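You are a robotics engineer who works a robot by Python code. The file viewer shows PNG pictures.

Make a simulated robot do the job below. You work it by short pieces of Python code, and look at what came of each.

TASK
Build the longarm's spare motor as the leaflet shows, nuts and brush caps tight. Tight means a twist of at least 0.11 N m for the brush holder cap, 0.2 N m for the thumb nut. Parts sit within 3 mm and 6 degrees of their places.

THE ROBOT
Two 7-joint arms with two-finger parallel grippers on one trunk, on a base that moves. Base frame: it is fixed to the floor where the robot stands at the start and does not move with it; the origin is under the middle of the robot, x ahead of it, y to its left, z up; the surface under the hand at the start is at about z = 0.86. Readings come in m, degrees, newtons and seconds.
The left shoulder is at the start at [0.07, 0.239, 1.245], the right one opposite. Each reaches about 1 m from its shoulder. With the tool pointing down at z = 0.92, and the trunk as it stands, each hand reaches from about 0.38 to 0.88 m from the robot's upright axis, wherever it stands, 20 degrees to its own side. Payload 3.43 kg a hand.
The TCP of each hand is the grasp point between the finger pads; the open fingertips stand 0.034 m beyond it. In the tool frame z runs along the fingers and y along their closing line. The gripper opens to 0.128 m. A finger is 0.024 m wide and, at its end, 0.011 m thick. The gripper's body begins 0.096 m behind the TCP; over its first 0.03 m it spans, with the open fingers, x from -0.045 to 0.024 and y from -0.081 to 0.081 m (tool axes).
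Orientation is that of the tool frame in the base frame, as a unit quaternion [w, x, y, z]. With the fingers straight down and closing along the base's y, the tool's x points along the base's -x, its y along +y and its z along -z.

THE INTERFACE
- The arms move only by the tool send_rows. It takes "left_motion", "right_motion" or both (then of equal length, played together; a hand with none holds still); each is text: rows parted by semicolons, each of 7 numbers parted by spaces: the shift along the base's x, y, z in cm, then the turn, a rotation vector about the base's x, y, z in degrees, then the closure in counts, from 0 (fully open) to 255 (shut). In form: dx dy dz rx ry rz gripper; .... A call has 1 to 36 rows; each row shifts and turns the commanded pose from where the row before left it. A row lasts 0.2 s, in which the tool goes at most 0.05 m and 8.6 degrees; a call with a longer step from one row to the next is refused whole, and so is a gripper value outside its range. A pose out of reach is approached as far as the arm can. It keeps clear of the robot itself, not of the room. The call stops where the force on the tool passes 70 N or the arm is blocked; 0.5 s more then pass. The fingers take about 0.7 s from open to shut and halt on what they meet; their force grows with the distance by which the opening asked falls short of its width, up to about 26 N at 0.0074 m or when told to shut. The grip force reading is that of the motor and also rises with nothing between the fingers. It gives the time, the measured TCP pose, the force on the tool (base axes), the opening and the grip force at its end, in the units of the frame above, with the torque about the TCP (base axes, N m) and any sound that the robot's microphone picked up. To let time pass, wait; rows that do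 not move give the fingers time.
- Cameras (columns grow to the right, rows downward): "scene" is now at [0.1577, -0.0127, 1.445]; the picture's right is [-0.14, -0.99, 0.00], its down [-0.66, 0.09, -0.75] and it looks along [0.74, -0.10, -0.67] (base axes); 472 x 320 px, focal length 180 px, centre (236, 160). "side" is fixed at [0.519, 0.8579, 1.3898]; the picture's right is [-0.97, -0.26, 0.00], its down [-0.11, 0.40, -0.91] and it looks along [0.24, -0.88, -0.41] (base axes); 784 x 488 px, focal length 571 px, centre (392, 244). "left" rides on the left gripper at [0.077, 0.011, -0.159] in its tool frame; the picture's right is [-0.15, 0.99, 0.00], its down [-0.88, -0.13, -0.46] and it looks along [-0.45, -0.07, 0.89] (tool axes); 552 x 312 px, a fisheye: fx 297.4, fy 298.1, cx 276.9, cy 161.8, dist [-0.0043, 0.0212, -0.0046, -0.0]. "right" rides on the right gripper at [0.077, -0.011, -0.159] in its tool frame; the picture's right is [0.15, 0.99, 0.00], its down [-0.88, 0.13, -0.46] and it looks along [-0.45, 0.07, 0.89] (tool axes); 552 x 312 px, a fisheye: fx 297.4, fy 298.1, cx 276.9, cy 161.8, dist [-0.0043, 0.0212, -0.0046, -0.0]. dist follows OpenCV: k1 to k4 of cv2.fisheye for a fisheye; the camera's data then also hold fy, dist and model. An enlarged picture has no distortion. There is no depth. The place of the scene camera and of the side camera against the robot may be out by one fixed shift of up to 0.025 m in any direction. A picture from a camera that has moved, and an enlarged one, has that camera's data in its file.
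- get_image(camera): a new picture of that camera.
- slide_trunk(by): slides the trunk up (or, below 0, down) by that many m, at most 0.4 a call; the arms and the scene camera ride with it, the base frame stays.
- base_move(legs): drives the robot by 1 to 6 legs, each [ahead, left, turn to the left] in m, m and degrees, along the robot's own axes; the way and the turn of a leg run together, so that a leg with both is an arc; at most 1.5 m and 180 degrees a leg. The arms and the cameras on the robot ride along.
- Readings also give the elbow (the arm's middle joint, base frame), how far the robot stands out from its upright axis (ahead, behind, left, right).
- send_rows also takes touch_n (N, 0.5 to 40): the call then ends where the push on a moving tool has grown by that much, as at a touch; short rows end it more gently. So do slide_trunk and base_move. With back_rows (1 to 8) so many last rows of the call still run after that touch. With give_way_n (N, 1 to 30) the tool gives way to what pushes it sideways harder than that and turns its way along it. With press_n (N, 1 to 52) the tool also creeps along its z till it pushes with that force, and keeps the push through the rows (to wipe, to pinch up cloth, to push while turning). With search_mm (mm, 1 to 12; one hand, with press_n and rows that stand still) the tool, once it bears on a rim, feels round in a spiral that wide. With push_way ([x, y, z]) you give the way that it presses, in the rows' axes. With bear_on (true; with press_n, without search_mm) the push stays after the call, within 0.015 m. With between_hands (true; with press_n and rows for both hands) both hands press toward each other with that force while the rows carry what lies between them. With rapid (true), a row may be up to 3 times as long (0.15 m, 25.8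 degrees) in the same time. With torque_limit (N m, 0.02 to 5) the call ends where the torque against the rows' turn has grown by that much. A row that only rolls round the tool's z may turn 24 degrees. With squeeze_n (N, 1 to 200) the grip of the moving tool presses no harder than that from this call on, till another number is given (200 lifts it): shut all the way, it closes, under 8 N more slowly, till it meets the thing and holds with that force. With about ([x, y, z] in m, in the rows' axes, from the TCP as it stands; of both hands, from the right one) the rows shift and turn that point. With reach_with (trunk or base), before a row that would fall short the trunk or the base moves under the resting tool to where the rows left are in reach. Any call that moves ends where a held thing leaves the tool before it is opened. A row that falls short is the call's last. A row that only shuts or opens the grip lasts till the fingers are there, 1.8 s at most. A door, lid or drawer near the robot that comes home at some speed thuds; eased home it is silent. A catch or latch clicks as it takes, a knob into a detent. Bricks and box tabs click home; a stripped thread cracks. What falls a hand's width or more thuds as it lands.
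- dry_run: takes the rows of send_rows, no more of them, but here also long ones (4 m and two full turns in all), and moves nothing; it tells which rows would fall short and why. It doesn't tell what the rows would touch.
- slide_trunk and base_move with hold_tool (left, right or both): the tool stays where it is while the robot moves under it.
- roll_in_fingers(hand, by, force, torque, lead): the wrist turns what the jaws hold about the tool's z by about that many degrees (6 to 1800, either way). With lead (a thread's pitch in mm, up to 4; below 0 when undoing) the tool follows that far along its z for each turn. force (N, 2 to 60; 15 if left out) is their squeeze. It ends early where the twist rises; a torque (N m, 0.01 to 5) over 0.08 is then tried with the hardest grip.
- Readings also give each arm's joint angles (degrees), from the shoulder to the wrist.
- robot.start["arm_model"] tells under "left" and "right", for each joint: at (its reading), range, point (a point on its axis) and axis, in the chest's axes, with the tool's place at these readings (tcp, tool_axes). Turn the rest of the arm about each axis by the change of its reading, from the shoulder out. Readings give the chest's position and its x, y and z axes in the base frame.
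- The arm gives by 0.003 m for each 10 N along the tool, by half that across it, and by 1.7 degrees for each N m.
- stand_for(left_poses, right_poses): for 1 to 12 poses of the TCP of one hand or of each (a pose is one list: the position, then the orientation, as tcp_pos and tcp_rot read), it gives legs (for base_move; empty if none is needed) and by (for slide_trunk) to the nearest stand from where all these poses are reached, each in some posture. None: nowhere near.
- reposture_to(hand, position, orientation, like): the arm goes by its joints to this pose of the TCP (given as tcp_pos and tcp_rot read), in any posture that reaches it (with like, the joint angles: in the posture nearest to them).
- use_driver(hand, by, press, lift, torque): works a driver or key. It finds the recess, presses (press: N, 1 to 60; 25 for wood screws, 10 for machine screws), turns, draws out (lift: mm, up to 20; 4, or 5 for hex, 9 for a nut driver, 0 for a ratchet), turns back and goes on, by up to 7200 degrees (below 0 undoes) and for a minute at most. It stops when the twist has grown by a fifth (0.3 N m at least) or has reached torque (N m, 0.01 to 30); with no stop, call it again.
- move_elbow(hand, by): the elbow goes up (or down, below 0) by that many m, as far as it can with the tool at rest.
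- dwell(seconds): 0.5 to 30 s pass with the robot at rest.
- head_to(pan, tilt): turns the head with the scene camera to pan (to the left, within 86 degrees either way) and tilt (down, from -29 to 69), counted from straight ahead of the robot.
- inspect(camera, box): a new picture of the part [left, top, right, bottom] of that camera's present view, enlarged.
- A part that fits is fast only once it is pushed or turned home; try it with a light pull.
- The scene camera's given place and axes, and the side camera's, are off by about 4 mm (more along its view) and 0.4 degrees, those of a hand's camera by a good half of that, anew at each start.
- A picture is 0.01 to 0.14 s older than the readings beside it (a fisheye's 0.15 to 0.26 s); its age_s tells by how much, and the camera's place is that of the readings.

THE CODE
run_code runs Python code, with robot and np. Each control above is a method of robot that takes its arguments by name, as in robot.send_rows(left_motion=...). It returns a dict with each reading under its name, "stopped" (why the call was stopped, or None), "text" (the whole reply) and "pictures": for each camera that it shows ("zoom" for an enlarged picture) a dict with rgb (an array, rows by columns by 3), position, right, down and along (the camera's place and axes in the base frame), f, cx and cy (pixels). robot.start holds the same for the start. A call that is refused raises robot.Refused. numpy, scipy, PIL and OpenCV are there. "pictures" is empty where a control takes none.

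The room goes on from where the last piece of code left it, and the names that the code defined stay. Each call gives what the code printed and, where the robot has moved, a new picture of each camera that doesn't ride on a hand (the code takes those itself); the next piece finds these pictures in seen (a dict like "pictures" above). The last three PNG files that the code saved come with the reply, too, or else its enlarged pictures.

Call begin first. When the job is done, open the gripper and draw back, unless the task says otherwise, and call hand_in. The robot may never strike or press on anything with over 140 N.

Request:
begin()

```text
The code runs in /workdir/runs/start0.
time: 0.0
left_tcp_pos: [0.4189, 0.3131, 1.219]
left_tcp_rot: [0.0, -0.001, 1.0, -0.002]
left_force: [-0.3, 0.4, -1.4]
left_torque: [0.02, 0.0, 0.01]
left_finger_gap: 0.1284
left_grasp_force: 0.0
left_joint angles: [-16.3, 131.7, 32.9, 126.6, 128.5, -74.9, 49.7]
left_elbow: [0.181, 0.5493, 1.5247]
right_tcp_pos: [0.5169, -0.0788, 1.2638]
right_tcp_rot: [-0.001, 0.0, 1.0, -0.001]
right_force: [-0.6, -0.4, 0.5]
right_torque: [-0.02, -0.01, 0.0]
right_finger_gap: 0.128
right_grasp_force: 0.0
right_joint angles: [102.9, 22.8, -65.7, 102.5, -70.5, 115.1, -93.4]
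right_elbow: [0.4633, -0.3775, 1.351]
trunk travel left (down, up): [-0.725, 0.215]
robot x, y, heading: [0.0012, -0.0025, 0.1]
stands out: [0.572, 0.299, 0.634, 0.453]
chest position: [0.0041, 0.0005, 1.2446]
chest axes: [[1.0, 0.0, -0.0035], [0.0, 1.0, -0.0009], [0.0035, 0.0009, 1.0]]
head pan, tilt: [-7.8, 41.5]
at 0 s; pictures: scene, side
```

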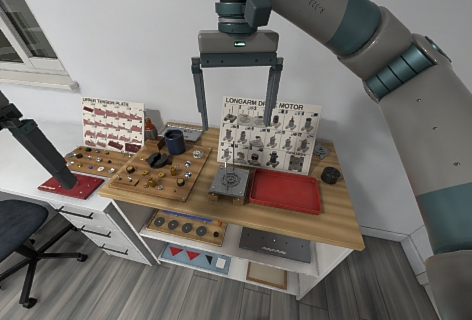

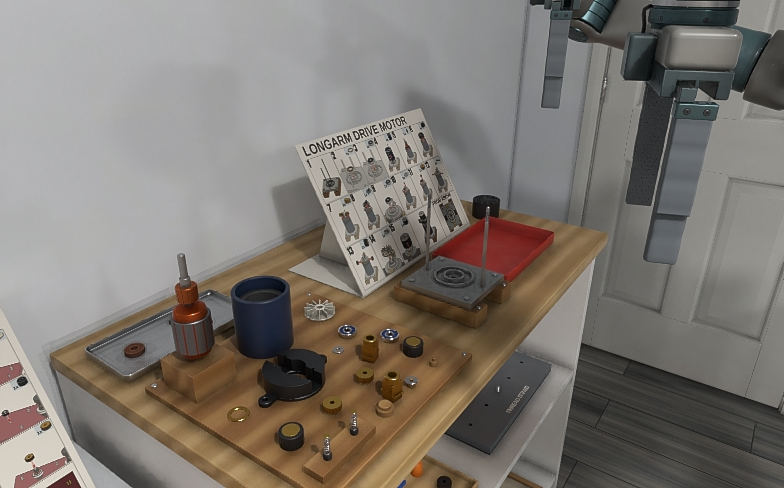

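```python
from PIL import Image
import cv2, time
print(robot.start.keys())
print(robot.start['arm_model'])
for k,v in robot.start['pictures'].items(): print(k,{a:b for a,b in v.items() if a!='rgb'})
r=robot.inspect(camera='scene',box=[210,90,330,180])
Image.fromarray(r['pictures']['zoom']['rgb']).save('a.png')
print(r['text'], r['pictures']['zoom']['rgb'].shape)
r=robot.get_image(camera='right');Image.fromarray(r['pictures']['right']['rgb']).save('b.png')
r=robot.get_image(camera='left');Image.fromarray(r['pictures']['left']['rgb']).save('c.png')
print({a:b for a,b in r['pictures']['left'].items() if a!='rgb'})
```

```text
dict_keys(['stopped', 'text', 'time', 'left_tcp_pos', 'left_tcp_rot', 'left_force', 'left_torque', 'left_finger_gap', 'left_grasp_force', 'left_joint angles', 'left_elbow', 'right_tcp_pos', 'right_tcp_rot', 'right_force', 'right_torque', 'right_finger_gap', 'right_grasp_force', 'right_joint angles', 'right_elbow', 'trunk travel left (down, up)', 'robot x, y, heading', 'stands out', 'chest position', 'chest axes', 'head pan, tilt', 'pictures', 'arm_model'])
{'left': {'at': [-16.3, 131.74, 32.9, 126.64, 128.53, -74.87, 49.71], 'range': [[-66.0, 170.0], [-23.0, 147.0], [-147.0, 147.0], [2.0, 144.0], [-164.0, 164.0], [-115.0, 115.0], [-172.0, 172.0]], 'point': [[0.0657, 0.1622, 0.0007], [0.0657, 0.2383, 0.0008], [0.0894, 0.3342, 0.0831], [0.1748, 0.5459, 0.2802], [0.2651, 0.4792, 0.2724], [0.4086, 0.3109, 0.2136], [0.409, 0.311, 0.1586]], 'axis': [[0.0, -1.0, -0.0009], [0.9608, 0.0003, -0.2773], [-0.1846, -0.7456, -0.6403], [0.3482, 0.5596, -0.7521], [-0.6272, 0.7353, 0.2567], [-0.7619, -0.6477, -0.0063], [-0.0077, -0.0008, 1.0]], 'slides': [False, False, False, False, False, False, False], 'tcp': [0.4104, 0.3111, -0.0224], 'tool_axes': [[-1.0, -0.0014, -0.0077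], [-0.0014, 1.0, 0.0007], [0.0077, 0.0008, -1.0]]}, 'right': {'at': [102.87, 22.77, -65.66, 102.47, -70.53, 115.13, -93.36], 'range': [[-66.0, 170.0], [-23.0, 147.0], [-147.0, 147.0], [2.0, 144.0], [-164.0, 164.0], [-115.0, 115.0], [-172.0, 172.0]], 'point': [[0.0657, -0.1644, 0.0004], [0.0657, -0.2406, 0.0004], [0.1811, -0.2903, 0.0271], [0.4586, -0.379, 0.1053], [0.4945, -0.2881, 0.1611], [0.506, -0.0813, 0.2586], [0.5064, -0.0813, 0.2036]], 'axis': [[0.0, -1.0, -0.0009], [0.2261, 0.0009, -0.9741], [0.8982, -0.3872, 0.2081], [-0.3614, -0.3808, 0.8511], [0.0505, 0.9035, 0.4257], [-0.9983, 0.0586, -0.006], [0.006, 0.0008, -1.0]], 'slides': [False, False, False, False, False, False, False], 'tcp': [0.5074, -0.0812, 0.0226], 'tool_axes': [[-1.0, 0.0, -0.006], [0.0, 1.0, 0.0008], [0.006, 0.0008, -1.0]]}}
scene {'position': array([ 0.1577, -0.0127,  1.445 ]), 'right': array([-0.1358, -0.9907,  0.0014]), 'down': array([-0.6593,  0.0894, -0.7466]), 'along': array([ 0.7395, -0.1023, -0.6653]), 'f': 179.6, 'cx': 236.0, 'cy': 160.0, 'age_s': 0.036}
right {'position': array([ 0.4409, -0.0909,  1.4213]), 'right': array([-1.483e-01,  9.889e-01, -9.000e-04]), 'down': array([0.8805, 0.1324, 0.4553]), 'along': array([ 0.4504,  0.0668, -0.8903]), 'f': 297.4, 'cx': 276.9, 'cy': 161.8, 'fy': 298.1, 'dist': array([-0.0043,  0.0212, -0.0046, -0.    ]), 'model': 'fisheye', 'age_s': 0.217}
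left {'position': array([0.3417, 0.3241, 1.3759]), 'right': array([ 1.444e-01,  9.895e-01, -2.000e-04]), 'down': array([ 0.8805, -0.1285,  0.4563]), 'along': array([ 0.4514, -0.0661, -0.8898]), 'f': 297.4, 'cx': 276.9, 'cy': 161.8, 'fy': 298.1, 'dist': array([-0.0043,  0.0212, -0.0046, -0.    ]), 'model': 'fisheye', 'age_s': 0.159}
side {'position': array([0.519 , 0.8579, 1.3898]), 'right': array([-0.9656, -0.2601,  0.    ]), 'down': array([-0.1077,  0.4   , -0.9101]), 'along': array([ 0.2367, -0.8788, -0.4143]), 'f': 571.3, 'cx': 392.0, 'cy': 244.0, 'age_s': 0.072}
3.56 times; it has an f, cx and cy of its own (320, 472, 3)
{'position': array([0.3417, 0.3241, 1.3759]), 'right': array([ 1.444e-01,  9.895e-01, -2.000e-04]), 'down': array([ 0.8805, -0.1285,  0.4563]), 'along': array([ 0.4514, -0.0661, -0.8898]), 'f': 297.4, 'cx': 276.9, 'cy': 161.8, 'fy': 298.1, 'dist': array([-0.0043,  0.0212, -0.0046, -0.    ]), 'model': 'fisheye', 'age_s': 0.159}
at 0 s; pictures: a.png, b.png, c.png
```

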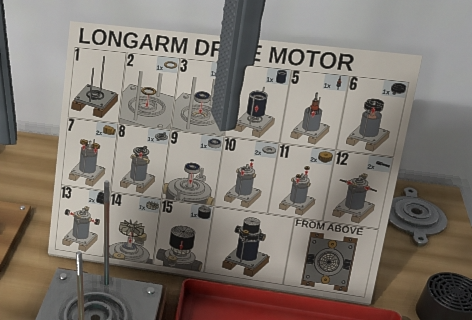

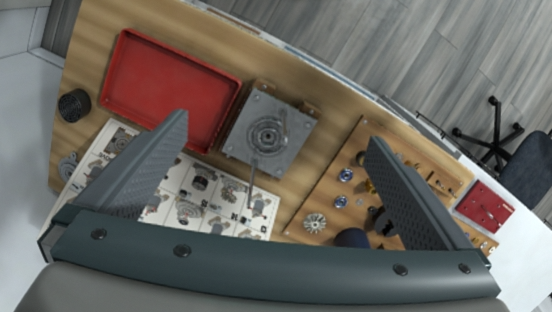

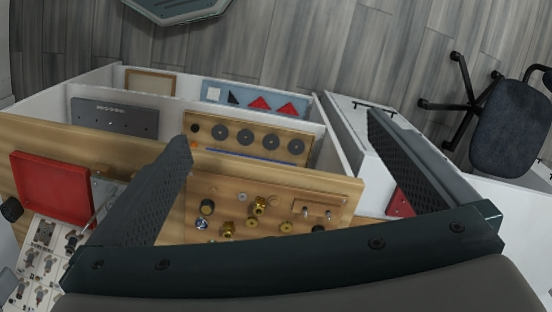

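```python
from scipy.spatial.transform import Rotation as R
def zoom(cam,box,name=None,scale=1):
    r=robot.inspect(camera=cam,box=[int(round(b)) for b in box])
    p=r['pictures']['zoom']
    if name:
        im=Image.fromarray(p['rgb'])
        if scale!=1: im=im.resize((int(im.width*scale),int(im.height*scale)),Image.BICUBIC)
        im.save(name)
    return p
za=zoom('side',[290,100,480,300],'a.png',2)
zb=zoom('side',[130,240,330,440],'b.png',2)
zc=zoom('side',[260,290,480,488],'c.png',2)
print(za['rgb'].shape)
```

```text
(488, 784, 3)
at 0 s; pictures: a.png, b.png, c.png
```

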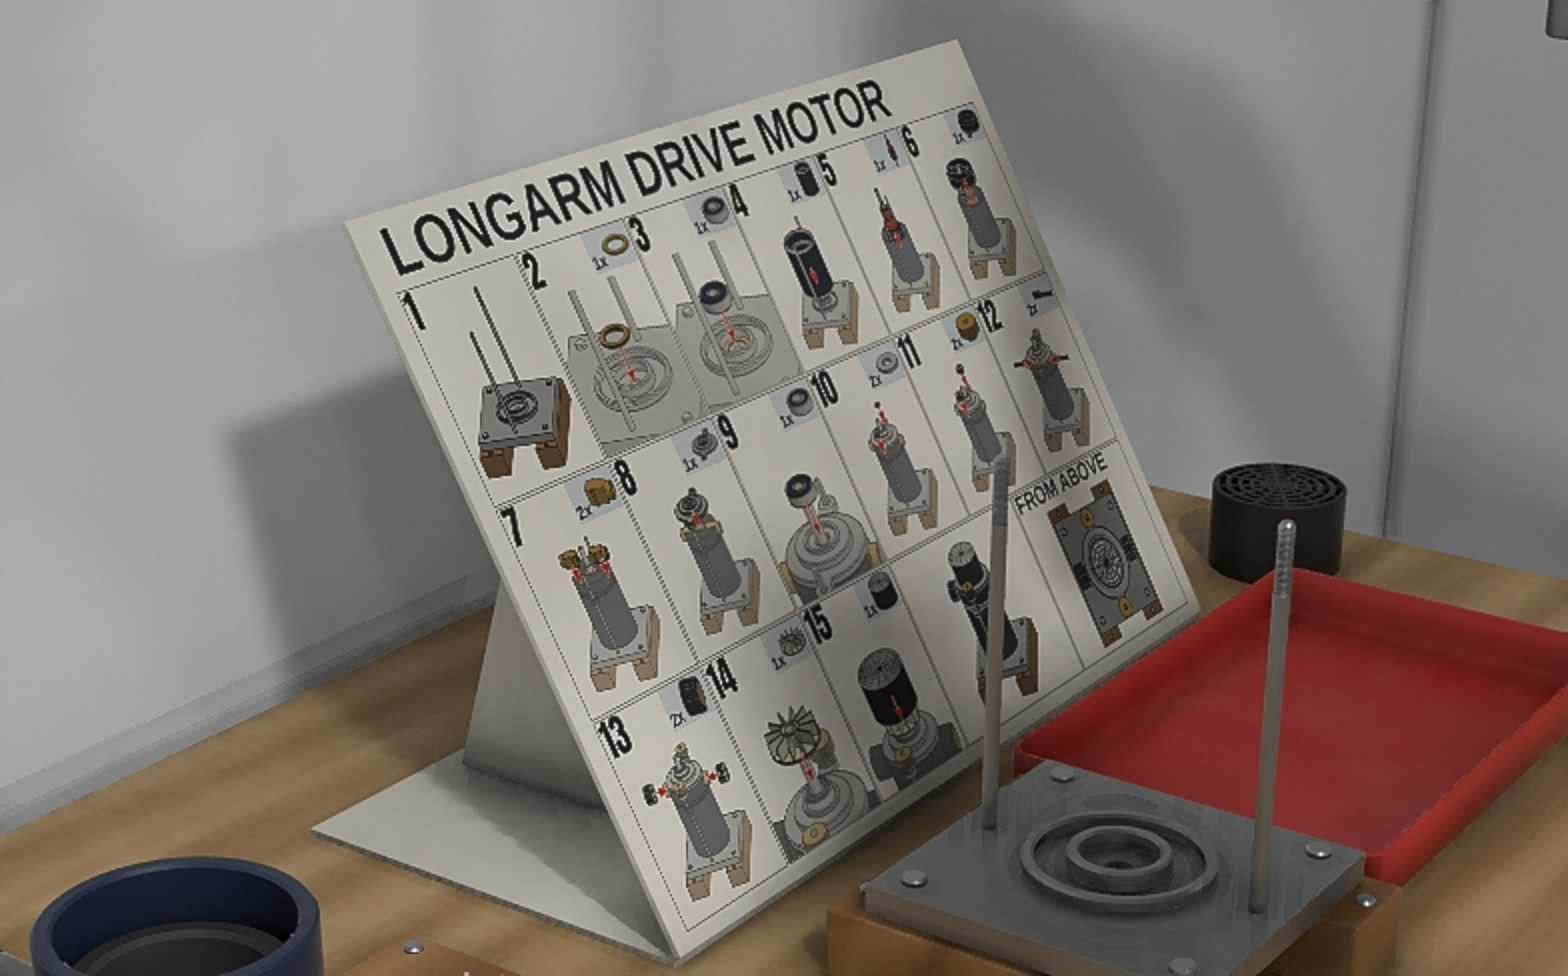

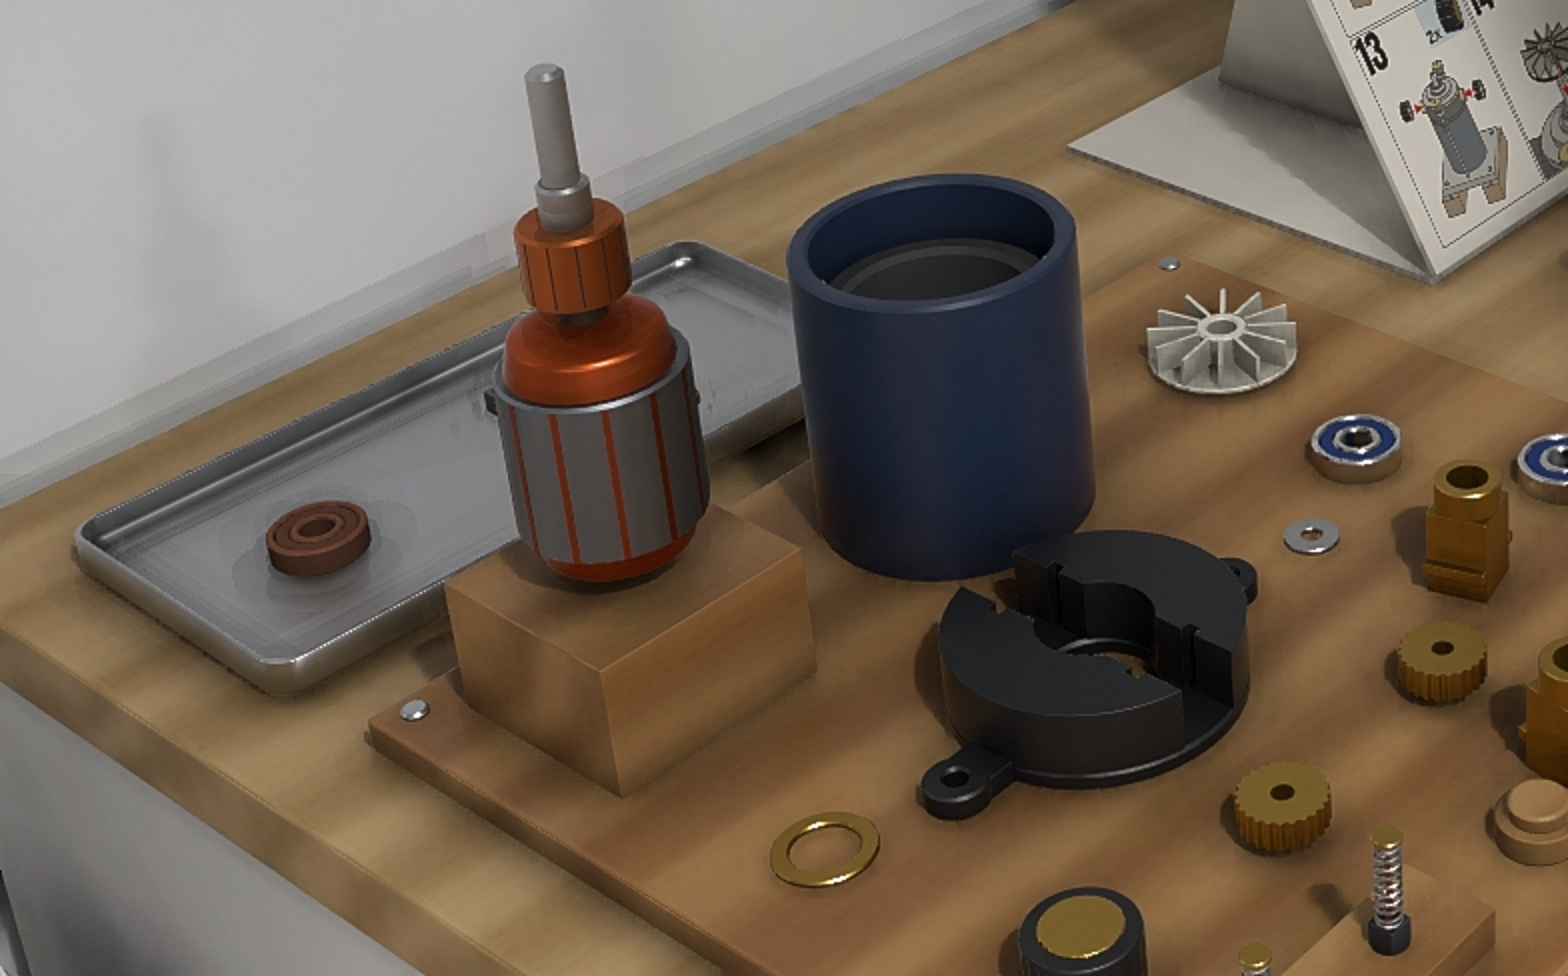

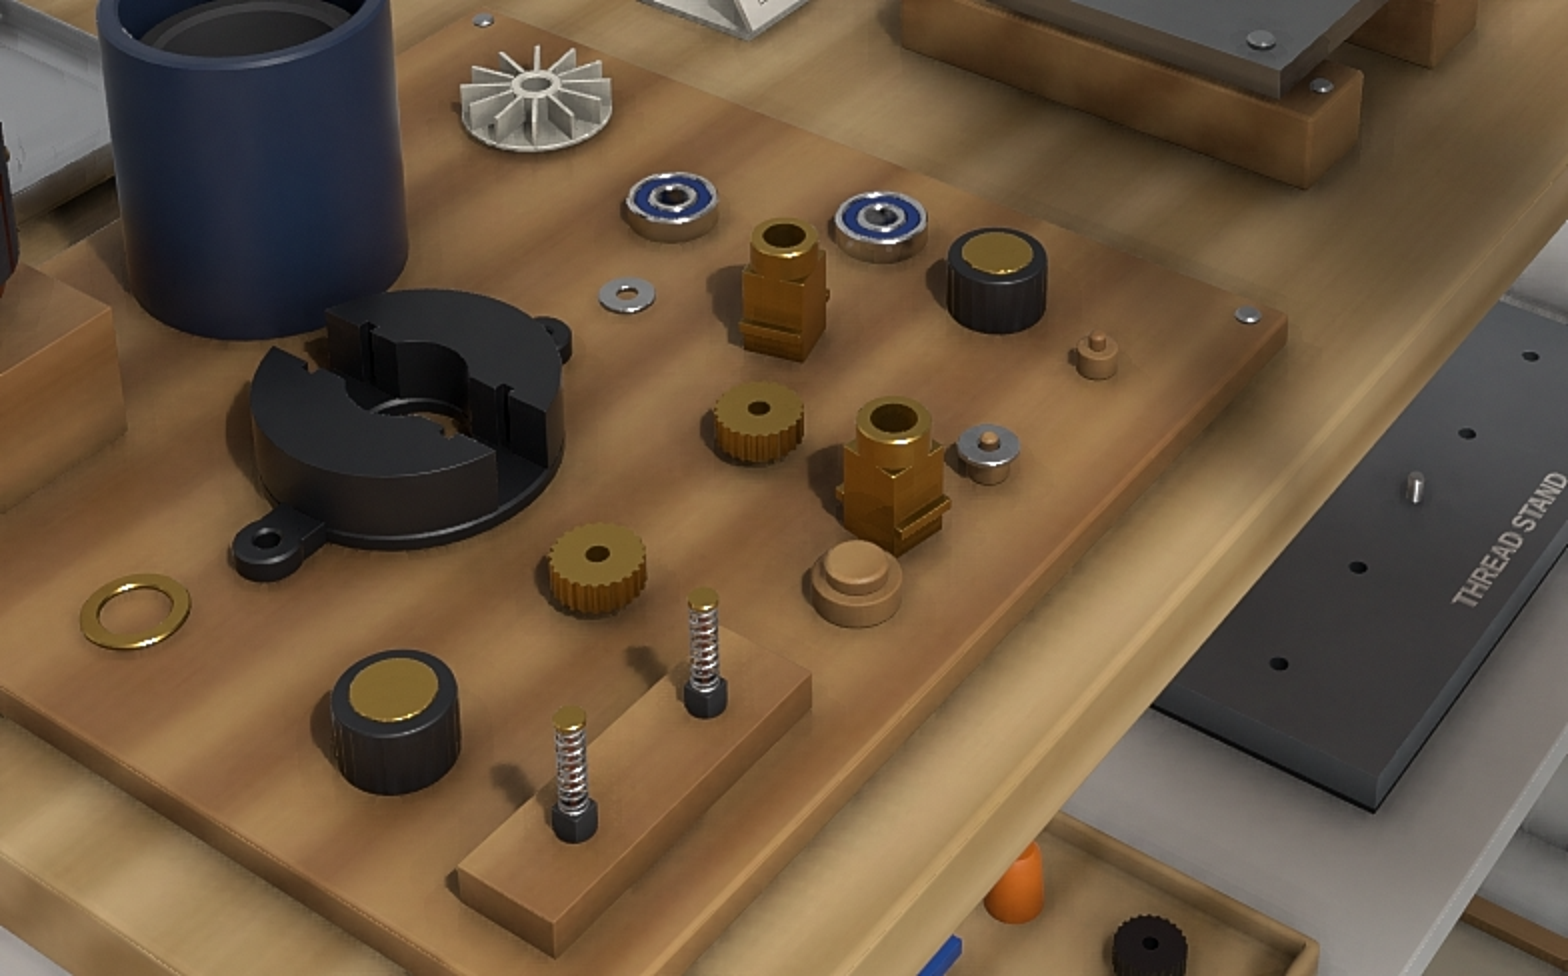

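```python
np.set_printoptions(precision=4,suppress=True,linewidth=160)
def ray(p,u,v):
    x=(u-p['cx'])/p['f']; y=(v-p['cy'])/p.get('fy',p['f'])
    if p.get('model')=='fisheye':
        q=cv2.fisheye.undistortPoints(np.array([[[x,y]]],float),np.eye(3),np.array(p['dist'],float))[0,0]
        x,y=q
    d=x*np.array(p['right'])+y*np.array(p['down'])+np.array(p['along'])
    return np.array(p['position'],float),d/np.linalg.norm(d)
def onz(p,u,v,z):
    o,d=ray(p,u,v); return o+d*(z-o[2])/d[2]
def proj(p,P):
    P=np.atleast_2d(P)-np.array(p['position'])
    X=P@np.array(p['right']);Y=P@np.array(p['down']);Z=P@np.array(p['along'])
    x=X/Z;y=Y/Z
    if p.get('model')=='fisheye':
        rr=np.hypot(X,Y); th=np.arctan2(rr,Z); k=p['dist']
        td=th*(1+k[0]*th**2+k[1]*th**4+k[2]*th**6+k[3]*th**8)
        x=X/np.maximum(rr,1e-12)*td;y=Y/np.maximum(rr,1e-12)*td
    out=np.c_[x*p['f']+p['cx'],y*p.get('fy',p['f'])+p['cy']]
    return out[0] if len(out)==1 else out
def tri(rays):
    A=np.zeros((3,3));b=np.zeros(3)
    for o,d in rays:
        M=np.eye(3)-np.outer(d,d);A+=M;b+=M@o
    P=np.linalg.solve(A,b)
    return P,[float(np.linalg.norm(np.cross(P-o,d))) for o,d in rays]
S=robot.start['pictures']['side'];C=robot.start['pictures']['scene']
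for n,a,b in [('bench FR',(607,234),(364,248)),('rod near top',(488,208),(225.5,157)),('rod far top',(429,194),(232,139)),('stator top',(261,288),(174,133)),('fancover',(486,200),(331,171)),('leaf TL',(296,146),(223,96)),('leaf TR',(421,109),(323,105)),('leaf BL',(363,296),(218,162)),('board FR',(472,355),(184,201))]:
    print(n,tri([ray(S,*a),ray(C,*b)]))
for n,b in [('bench FR',(364,248)),('bench FL',(99,194)),('bench BR',(331,140))]:
    print(n,onz(C,*b,0.86))
p=zoom('scene',[90,100,370,260],'a.png',3)
```

```text
bench FR (array([ 0.347 , -0.4552,  0.8543]), [0.006204857298322711, 0.0062048572983227105])
rod near top (array([ 0.5994, -0.0383,  1.0572]), [0.005911816650928314, 0.0059118166509282265])
rod far top (array([ 0.7038, -0.0728,  1.0571]), [0.0022832564346502594, 0.0022832564346503626])
stator top (array([0.907 , 0.1793, 0.9745]), [0.0017955500349960951, 0.0017955500349960088])
fancover (array([ 0.6398, -0.4891,  0.9016]), [0.0016764803621364325, 0.001676480362136629])
leaf TL (array([ 0.9441, -0.0626,  1.1264]), [0.00042799240022410324, 0.0004279924002242504])
leaf TR (array([ 0.8043, -0.4629,  1.123 ]), [1.4041827039524813e-05, 1.404182703925656e-05])
leaf BL (array([ 0.8073, -0.0153,  0.8631]), [0.003782075920496585, 0.003782075920496537])
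board FR (array([0.5885, 0.1273, 0.8733]), [0.001026448082656581, 0.0010264480826564996])
bench FR [ 0.3392 -0.4469  0.86  ]
bench FL [0.6779 0.4728 0.86  ]
bench BR [ 0.9034 -0.6529  0.86  ]
at 0 s; pictures: a.png
```

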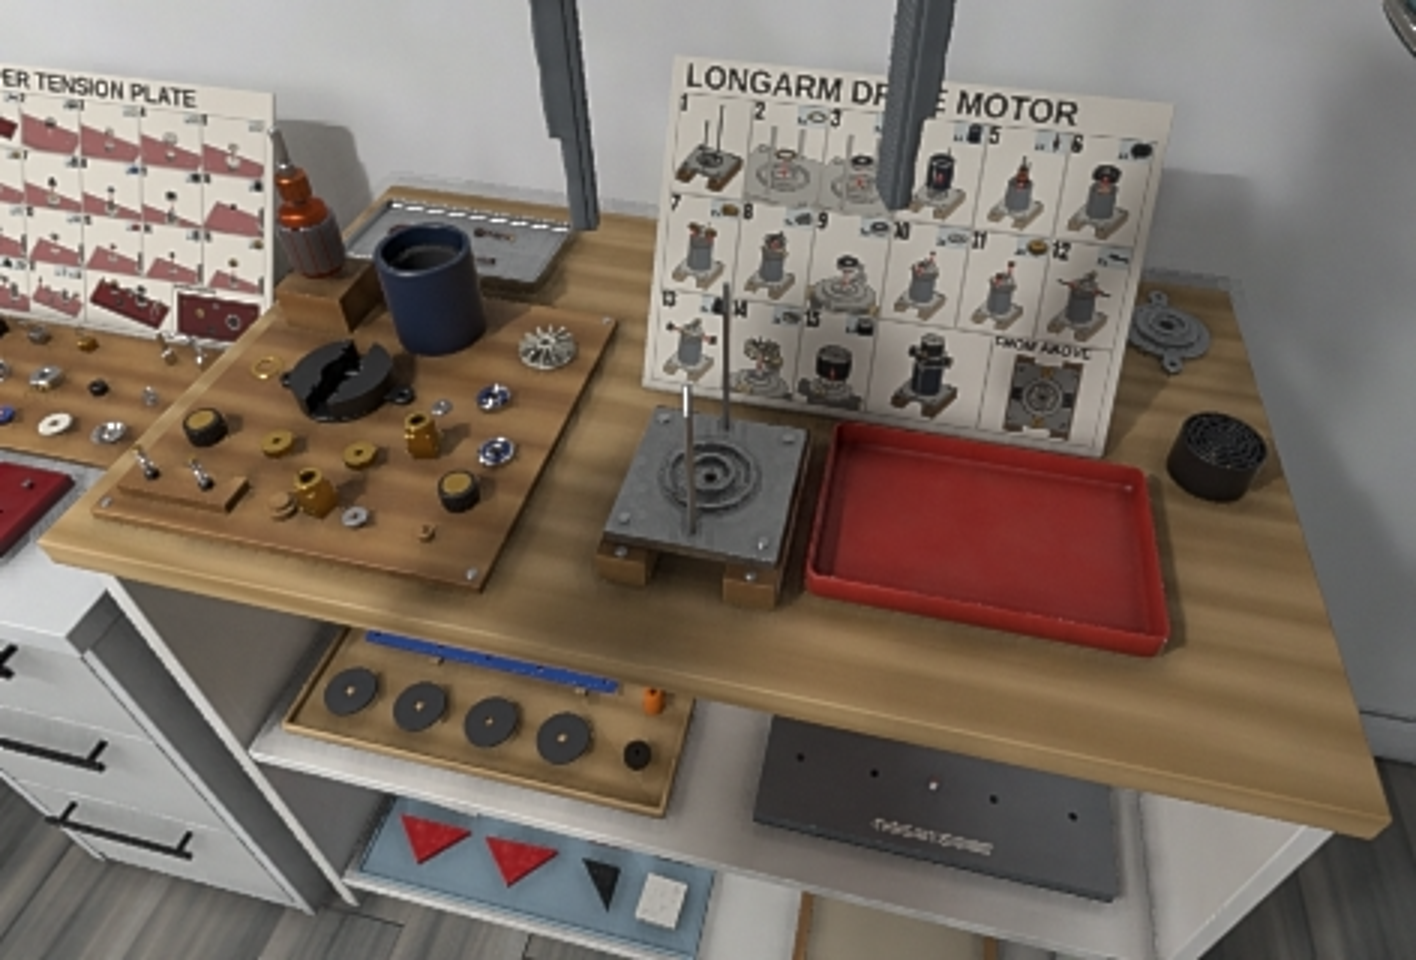

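```python
r=robot.dwell(seconds=0.5)
print(r['text'])
print({k:v for k,v in r.items() if k not in('text','pictures')})
print([m for m in dir(robot) if not m.startswith('_')])
```

```text
time: 0.5
left_tcp_pos: [0.4192, 0.3133, 1.2189]
left_tcp_rot: [0.0, -0.001, 1.0, -0.002]
left_force: [-0.8, 0.3, 0.3]
left_mean force: [0.07, -0.33, -0.16]
left_torque: [0.0, 0.05, 0.0]
left_finger_gap: 0.1284
left_grasp_force: 0.2
left_joint angles: [-16.3, 131.7, 32.9, 126.6, 128.6, -74.9, 49.6]
left_elbow: [0.1794, 0.5473, 1.5219]
right_tcp_pos: [0.5171, -0.0785, 1.264]
right_tcp_rot: [-0.001, 0.0, 1.0, -0.001]
right_force: [-0.4, -0.1, 0.3]
right_mean force: [0.24, -0.32, 0.0]
right_torque: [-0.01, -0.01, -0.02]
right_finger_gap: 0.128
right_grasp_force: 0.0
right_joint angles: [102.9, 22.7, -65.7, 102.3, -70.5, 115.2, -93.4]
right_elbow: [0.4623, -0.3771, 1.3478]
trunk travel left (down, up): [-0.725, 0.215]
robot x, y, heading: [0.0012, -0.0025, 0.1]
stands out: [0.572, 0.299, 0.635, 0.452]
chest position: [0.0042, 0.0006, 1.2446]
chest axes: [[1.0, 0.0, -0.0035], [0.0, 1.0, -0.0009], [0.0035, 0.0009, 1.0]]
head pan, tilt: [-7.8, 41.5]
{'stopped': None, 'time': 0.5, 'left_tcp_pos': [0.4192, 0.3133, 1.2189], 'left_tcp_rot': [0.0, -0.001, 1.0, -0.002], 'left_force': [-0.8, 0.3, 0.3], 'left_mean force': [0.07, -0.33, -0.16], 'left_torque': [0.0, 0.05, 0.0], 'left_finger_gap': 0.1284, 'left_grasp_force': 0.2, 'left_joint angles': [-16.3, 131.7, 32.9, 126.6, 128.6, -74.9, 49.6], 'left_elbow': [0.1794, 0.5473, 1.5219], 'right_tcp_pos': [0.5171, -0.0785, 1.264], 'right_tcp_rot': [-0.001, 0.0, 1.0, -0.001], 'right_force': [-0.4, -0.1, 0.3], 'right_mean force': [0.24, -0.32, 0.0], 'right_torque': [-0.01, -0.01, -0.02], 'right_finger_gap': 0.128, 'right_grasp_force': 0.0, 'right_joint angles':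 [102.9, 22.7, -65.7, 102.3, -70.5, 115.2, -93.4], 'right_elbow': [0.4623, -0.3771, 1.3478], 'trunk travel left (down, up)': [-0.725, 0.215], 'robot x, y, heading': [0.0012, -0.0025, 0.1], 'stands out': [0.572, 0.299, 0.635, 0.452], 'chest position': [0.0042, 0.0006, 1.2446], 'chest axes': [[1.0, 0.0, -0.0035], [0.0, 1.0, -0.0009], [0.0035, 0.0009, 1.0]], 'head pan, tilt': [-7.8, 41.5]}
['Refused', 'start']
at 1 s; pictures: scene, side
```

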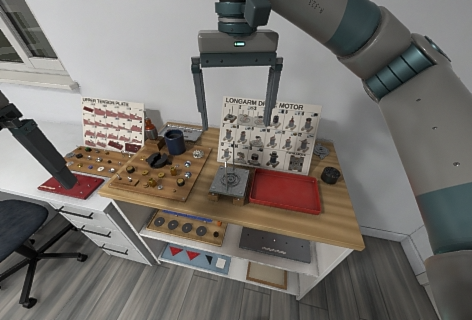

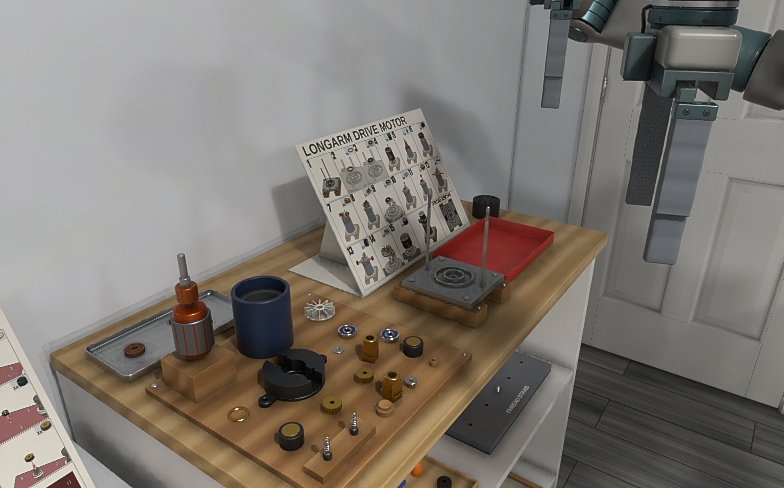

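```python
TH=np.radians(-20.0)
RW=R.from_euler('z',TH); MW=RW.as_matrix()   # W -> base
def toW(v): return np.asarray(v,float)@MW
def toB(v): return np.asarray(v,float)@MW.T
def q2R(q): return R.from_quat([q[1],q[2],q[3],q[0]])
def R2q(Rr):
    q=Rr.as_quat(); return [float(q[3]),float(q[0]),float(q[1]),float(q[2])]
ST={'r':r}
GR={'left':0,'right':0}
def upd(r):
    if 'left_tcp_pos' in r: ST['r']=r
    return r
def pose(h,r=None):
    r=r or ST['r']
    return toW(r[h+'_tcp_pos']), RW.inv()*q2R(r[h+'_tcp_rot'])
def force(h,r=None):
    r=r or ST['r']
    return toW(r.get(h+'_mean force',r[h+'_force']))
DOWN=R.from_quat([0,1,0,0])
def ori(yaw=0,tilt=0):
    # yaw about W z; tilt>0 swings the fingers away from the camera side (forward at yaw 0)
    return R.from_euler('z',yaw,degrees=True)*R.from_euler('y',-tilt,degrees=True)*DOWN
def stat(h,r=None):
    r=r or ST['r']
    p,Q=pose(h,r)
    M=Q.as_matrix()
    print(f"{h} p={p} z={M[:,2].round(3)} y={M[:,1].round(3)} F={force(h,r).round(1)} T={toW(r[h+'_torque']).round(2)} gap={r[h+'_finger_gap']} gf={r[h+'_grasp_force']} stop={r['stopped']}")
def rowtxt(dp,rv,g):
    dp=toB(dp)*100; rv=toB(rv)
    return ' '.join(f'{x:.4f}' for x in (*dp,*rv))+f' {int(g)}'
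def mkrows(h,p=None,Q=None,g=None,step=0.035,astep=7.0,n=None,frm=None):
    p0,Q0=frm or pose(h)
    dp=np.zeros(3) if p is None else np.asarray(p,float)-p0
    rv=np.zeros(3) if Q is None else (Q*Q0.inv()).as_rotvec(degrees=True)
    if n is None: n=max(1,int(np.ceil(max(np.linalg.norm(dp)/step,np.linalg.norm(rv)/astep))))
    g=GR[h] if g is None else g
    return [rowtxt(dp/n,rv/n,g)]*n
def send(h,rows,**k):
    r=robot.send_rows(**{h+'_motion':'; '.join(rows)},**k)
    GR[h]=int(rows[-1].split()[-1])
    return upd(r)
def extra(r):
    ls=r['text'].split('\n')
    keys=('time','left_','right_','trunk travel','robot x','stands out','chest ','head pan')
    o=[l for l in ls if not l.startswith(keys)]
    if o: print('  >>',' | '.join(o))
def go(h,p=None,Q=None,g=None,step=0.035,astep=7.0,hold=0,quiet=False,**k):
    rows=mkrows(h,p,Q,g,step,astep)
    rows+= [rowtxt([0,0,0],[0,0,0],int(rows[-1].split()[-1]))]*hold
    while rows:
        r=send(h,rows[:36],**k); rows=rows[36:]
        extra(r)
        if r['stopped']: break
    if not quiet: stat(h)
    return r
def dry(h,p=None,Q=None,**k):
    rows=mkrows(h,p,Q,n=12)
    r=robot.dry_run(**{h+'_motion':'; '.join(rows)})
    print(r['text'])
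    return r
def W(p):
    p=dict(p)
    for k in('position','right','down','along'): p[k]=toW(p[k])
    return p
def save(p,name,scale=1,rot=0):
    im=Image.fromarray(p['rgb'] if isinstance(p,dict) else p)
    if scale!=1: im=im.resize((int(im.width*scale),int(im.height*scale)),Image.BICUBIC)
    if rot: im=im.rotate(rot,expand=True)
    im.save(name)
def pic(cam,name=None,scale=1):
    p=W(robot.get_image(camera=cam)['pictures'][cam])
    if name: save(p,name,scale)
    return p
def zoom(cam,box,name=None,scale=1,rot=0):
    p=W(robot.inspect(camera=cam,box=[int(round(b)) for b in box])['pictures']['zoom'])
    if name: save(p,name,scale,rot)
    return p
print(toB([0.07,0.2,0]))
r=upd(robot.base_move(legs=[[0,0.164,0],[0,0,-20],[0.126,0.046,0]]))
print(r['text'])
print(toW([*r['robot x, y, heading'][:2],0]))
stat('left');stat('right')
```

```text
[0.1342 0.164  0.    ]
time: 4.8
left_tcp_pos: [0.6345, 0.3118, 1.2182]
left_tcp_rot: [0.001, 0.173, 0.985, -0.001]
left_force: [0.1, -0.8, 0.1]
left_torque: [0.07, -0.05, -0.01]
left_finger_gap: 0.1284
left_grasp_force: 0.1
left_joint angles: [-16.3, 131.7, 32.9, 126.6, 128.6, -74.9, 49.6]
left_elbow: [0.4899, 0.6145, 1.5246]
right_tcp_pos: [0.5908, -0.0891, 1.263]
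right_tcp_rot: [0.0, 0.172, 0.985, -0.001]
right_force: [-0.8, 0.2, 1.3]
right_torque: [0.0, -0.04, 0.02]
right_finger_gap: 0.128
right_grasp_force: 0.0
right_joint angles: [102.9, 22.8, -65.7, 102.4, -70.5, 115.2, -93.3]
right_elbow: [0.4407, -0.3515, 1.3501]
trunk travel left (down, up): [-0.725, 0.215]
robot x, y, heading: [0.1336, 0.1654, -19.6]
stands out: [0.571, 0.299, 0.634, 0.453]
chest position: [0.1375, 0.1605, 1.2445]
chest axes: [[0.9406, -0.3396, -0.0028], [0.3396, 0.9406, -0.0007], [0.0028, -0.0003, 1.0]]
head pan, tilt: [-7.8, 41.5]
[0.069  0.2011 0.    ]
left p=[0.4896 0.51   1.2182] z=[ 0.002 -0.002 -1.   ] y=[-0.001  1.    -0.002] F=[ 0.4 -0.7  0.1] T=[ 0.08 -0.02 -0.01] gap=0.1284 gf=0.1 stop=None
right p=[0.5856 0.1183 1.263 ] z=[ 0.    -0.002 -1.   ] y=[-0.003  1.    -0.002] F=[-0.8 -0.1  1.3] T=[ 0.01 -0.04  0.02] gap=0.128 gf=0.0 stop=None
at 5 s; pictures: scene, side
```

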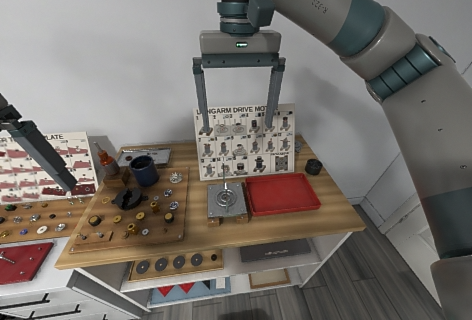

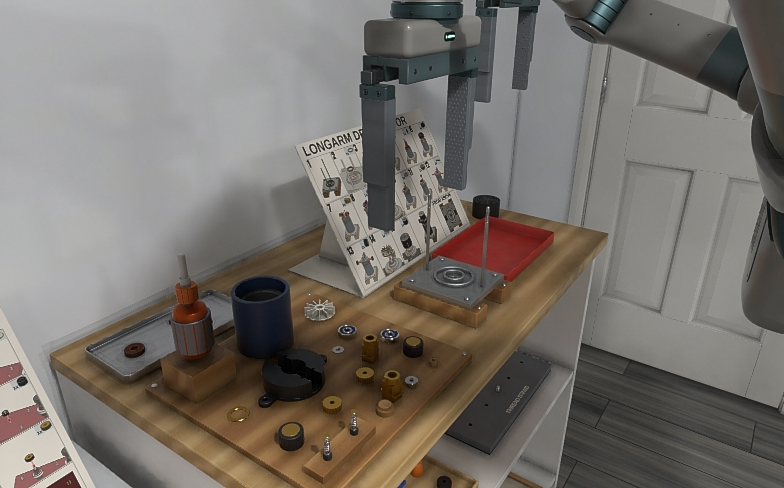

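```python
dry('right',[0.71,0.05,1.125],ori(0,42))
go('right',[0.68,0.05,1.22],ori(0,42))
go('right',[0.71,0.05,1.125],ori(0,42))
p=pic('right'); save(p,'a.png',2,180)
print(ST['r']['right_joint angles'])
```

```text
every row is in reach
  >> right joints allow a turn about the tool's z of: [270.0, -80.0]
right p=[0.6805 0.0488 1.2204] z=[ 0.667  0.001 -0.745] y=[0.001 1.    0.003] F=[1.1 0.2 0.6] T=[-0.    0.01 -0.01] gap=0.128 gf=0.1 stop=None
  >> right joints allow a turn about the tool's z of: [290.0, -110.0]
right p=[0.7107 0.0485 1.1254] z=[ 0.671  0.002 -0.742] y=[-0.004  1.    -0.001] F=[0.1 0.  0.5] T=[-0.   -0.02  0.01] gap=0.128 gf=0.0 stop=None
[96.7, 38.8, -88.6, 124.9, -124.7, 88.6, -93.9]
at 9 s; pictures: scene, side, a.png
```

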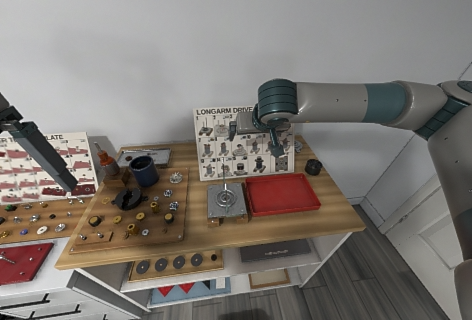

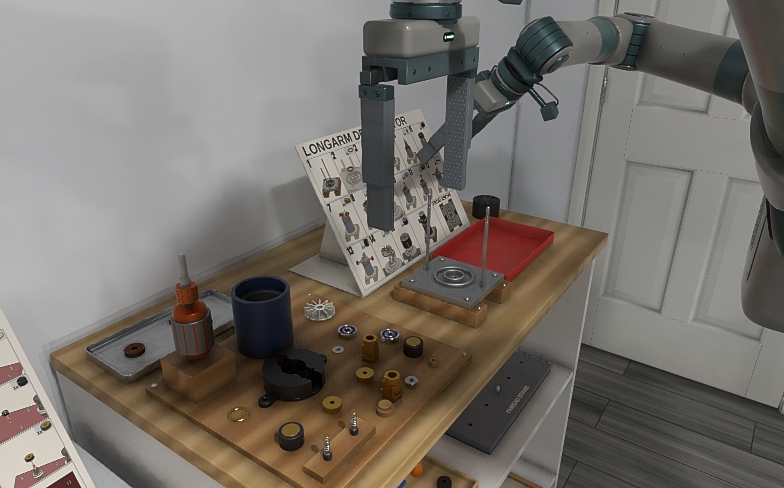

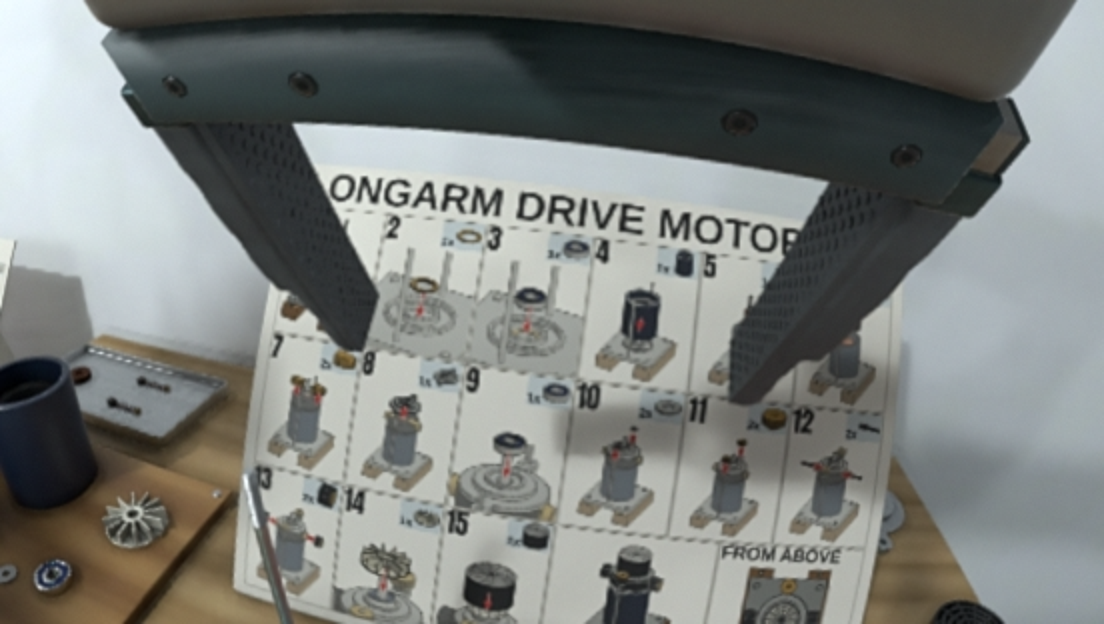

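```python
def zc(cam,u,v,w=92,name=None,scale=2,rot=0):
    Wd,Hd={'left':(552,312),'right':(552,312),'side':(784,488),'scene':(472,320)}[cam]
    h=w*Hd/Wd
    u=min(max(u,w/2),Wd-w/2); v=min(max(v,h/2),Hd-h/2)
    return zoom(cam,[u-w/2,v-h/2,u+w/2,v+h/2],name,scale,rot)
def grid(ims,name,cols=2,scale=1,rot=0):
    ims=[(i['rgb'] if isinstance(i,dict) else i) for i in ims]
    if rot==180: ims=[i[::-1,::-1] for i in ims]
    h=max(i.shape[0] for i in ims);w=max(i.shape[1] for i in ims)
    rows=(len(ims)+cols-1)//cols
    out=np.zeros((h*rows,w*cols,3),np.uint8)
    for k,i in enumerate(ims): out[(k//cols)*h:(k//cols)*h+i.shape[0],(k%cols)*w:(k%cols)*w+i.shape[1]]=i
    save(out,name,scale)
f=lambda x,y:(552-x/2,312-y/2)
zc('right',*f(530,300),150,'a.png',2.5,180)
zc('right',*f(400,430),150,'b.png',2.5,180)
zc('right',*f(730,465),160,'c.png',2.5,180);
```

```text
at 9 s; pictures: a.png, b.png, c.png
```

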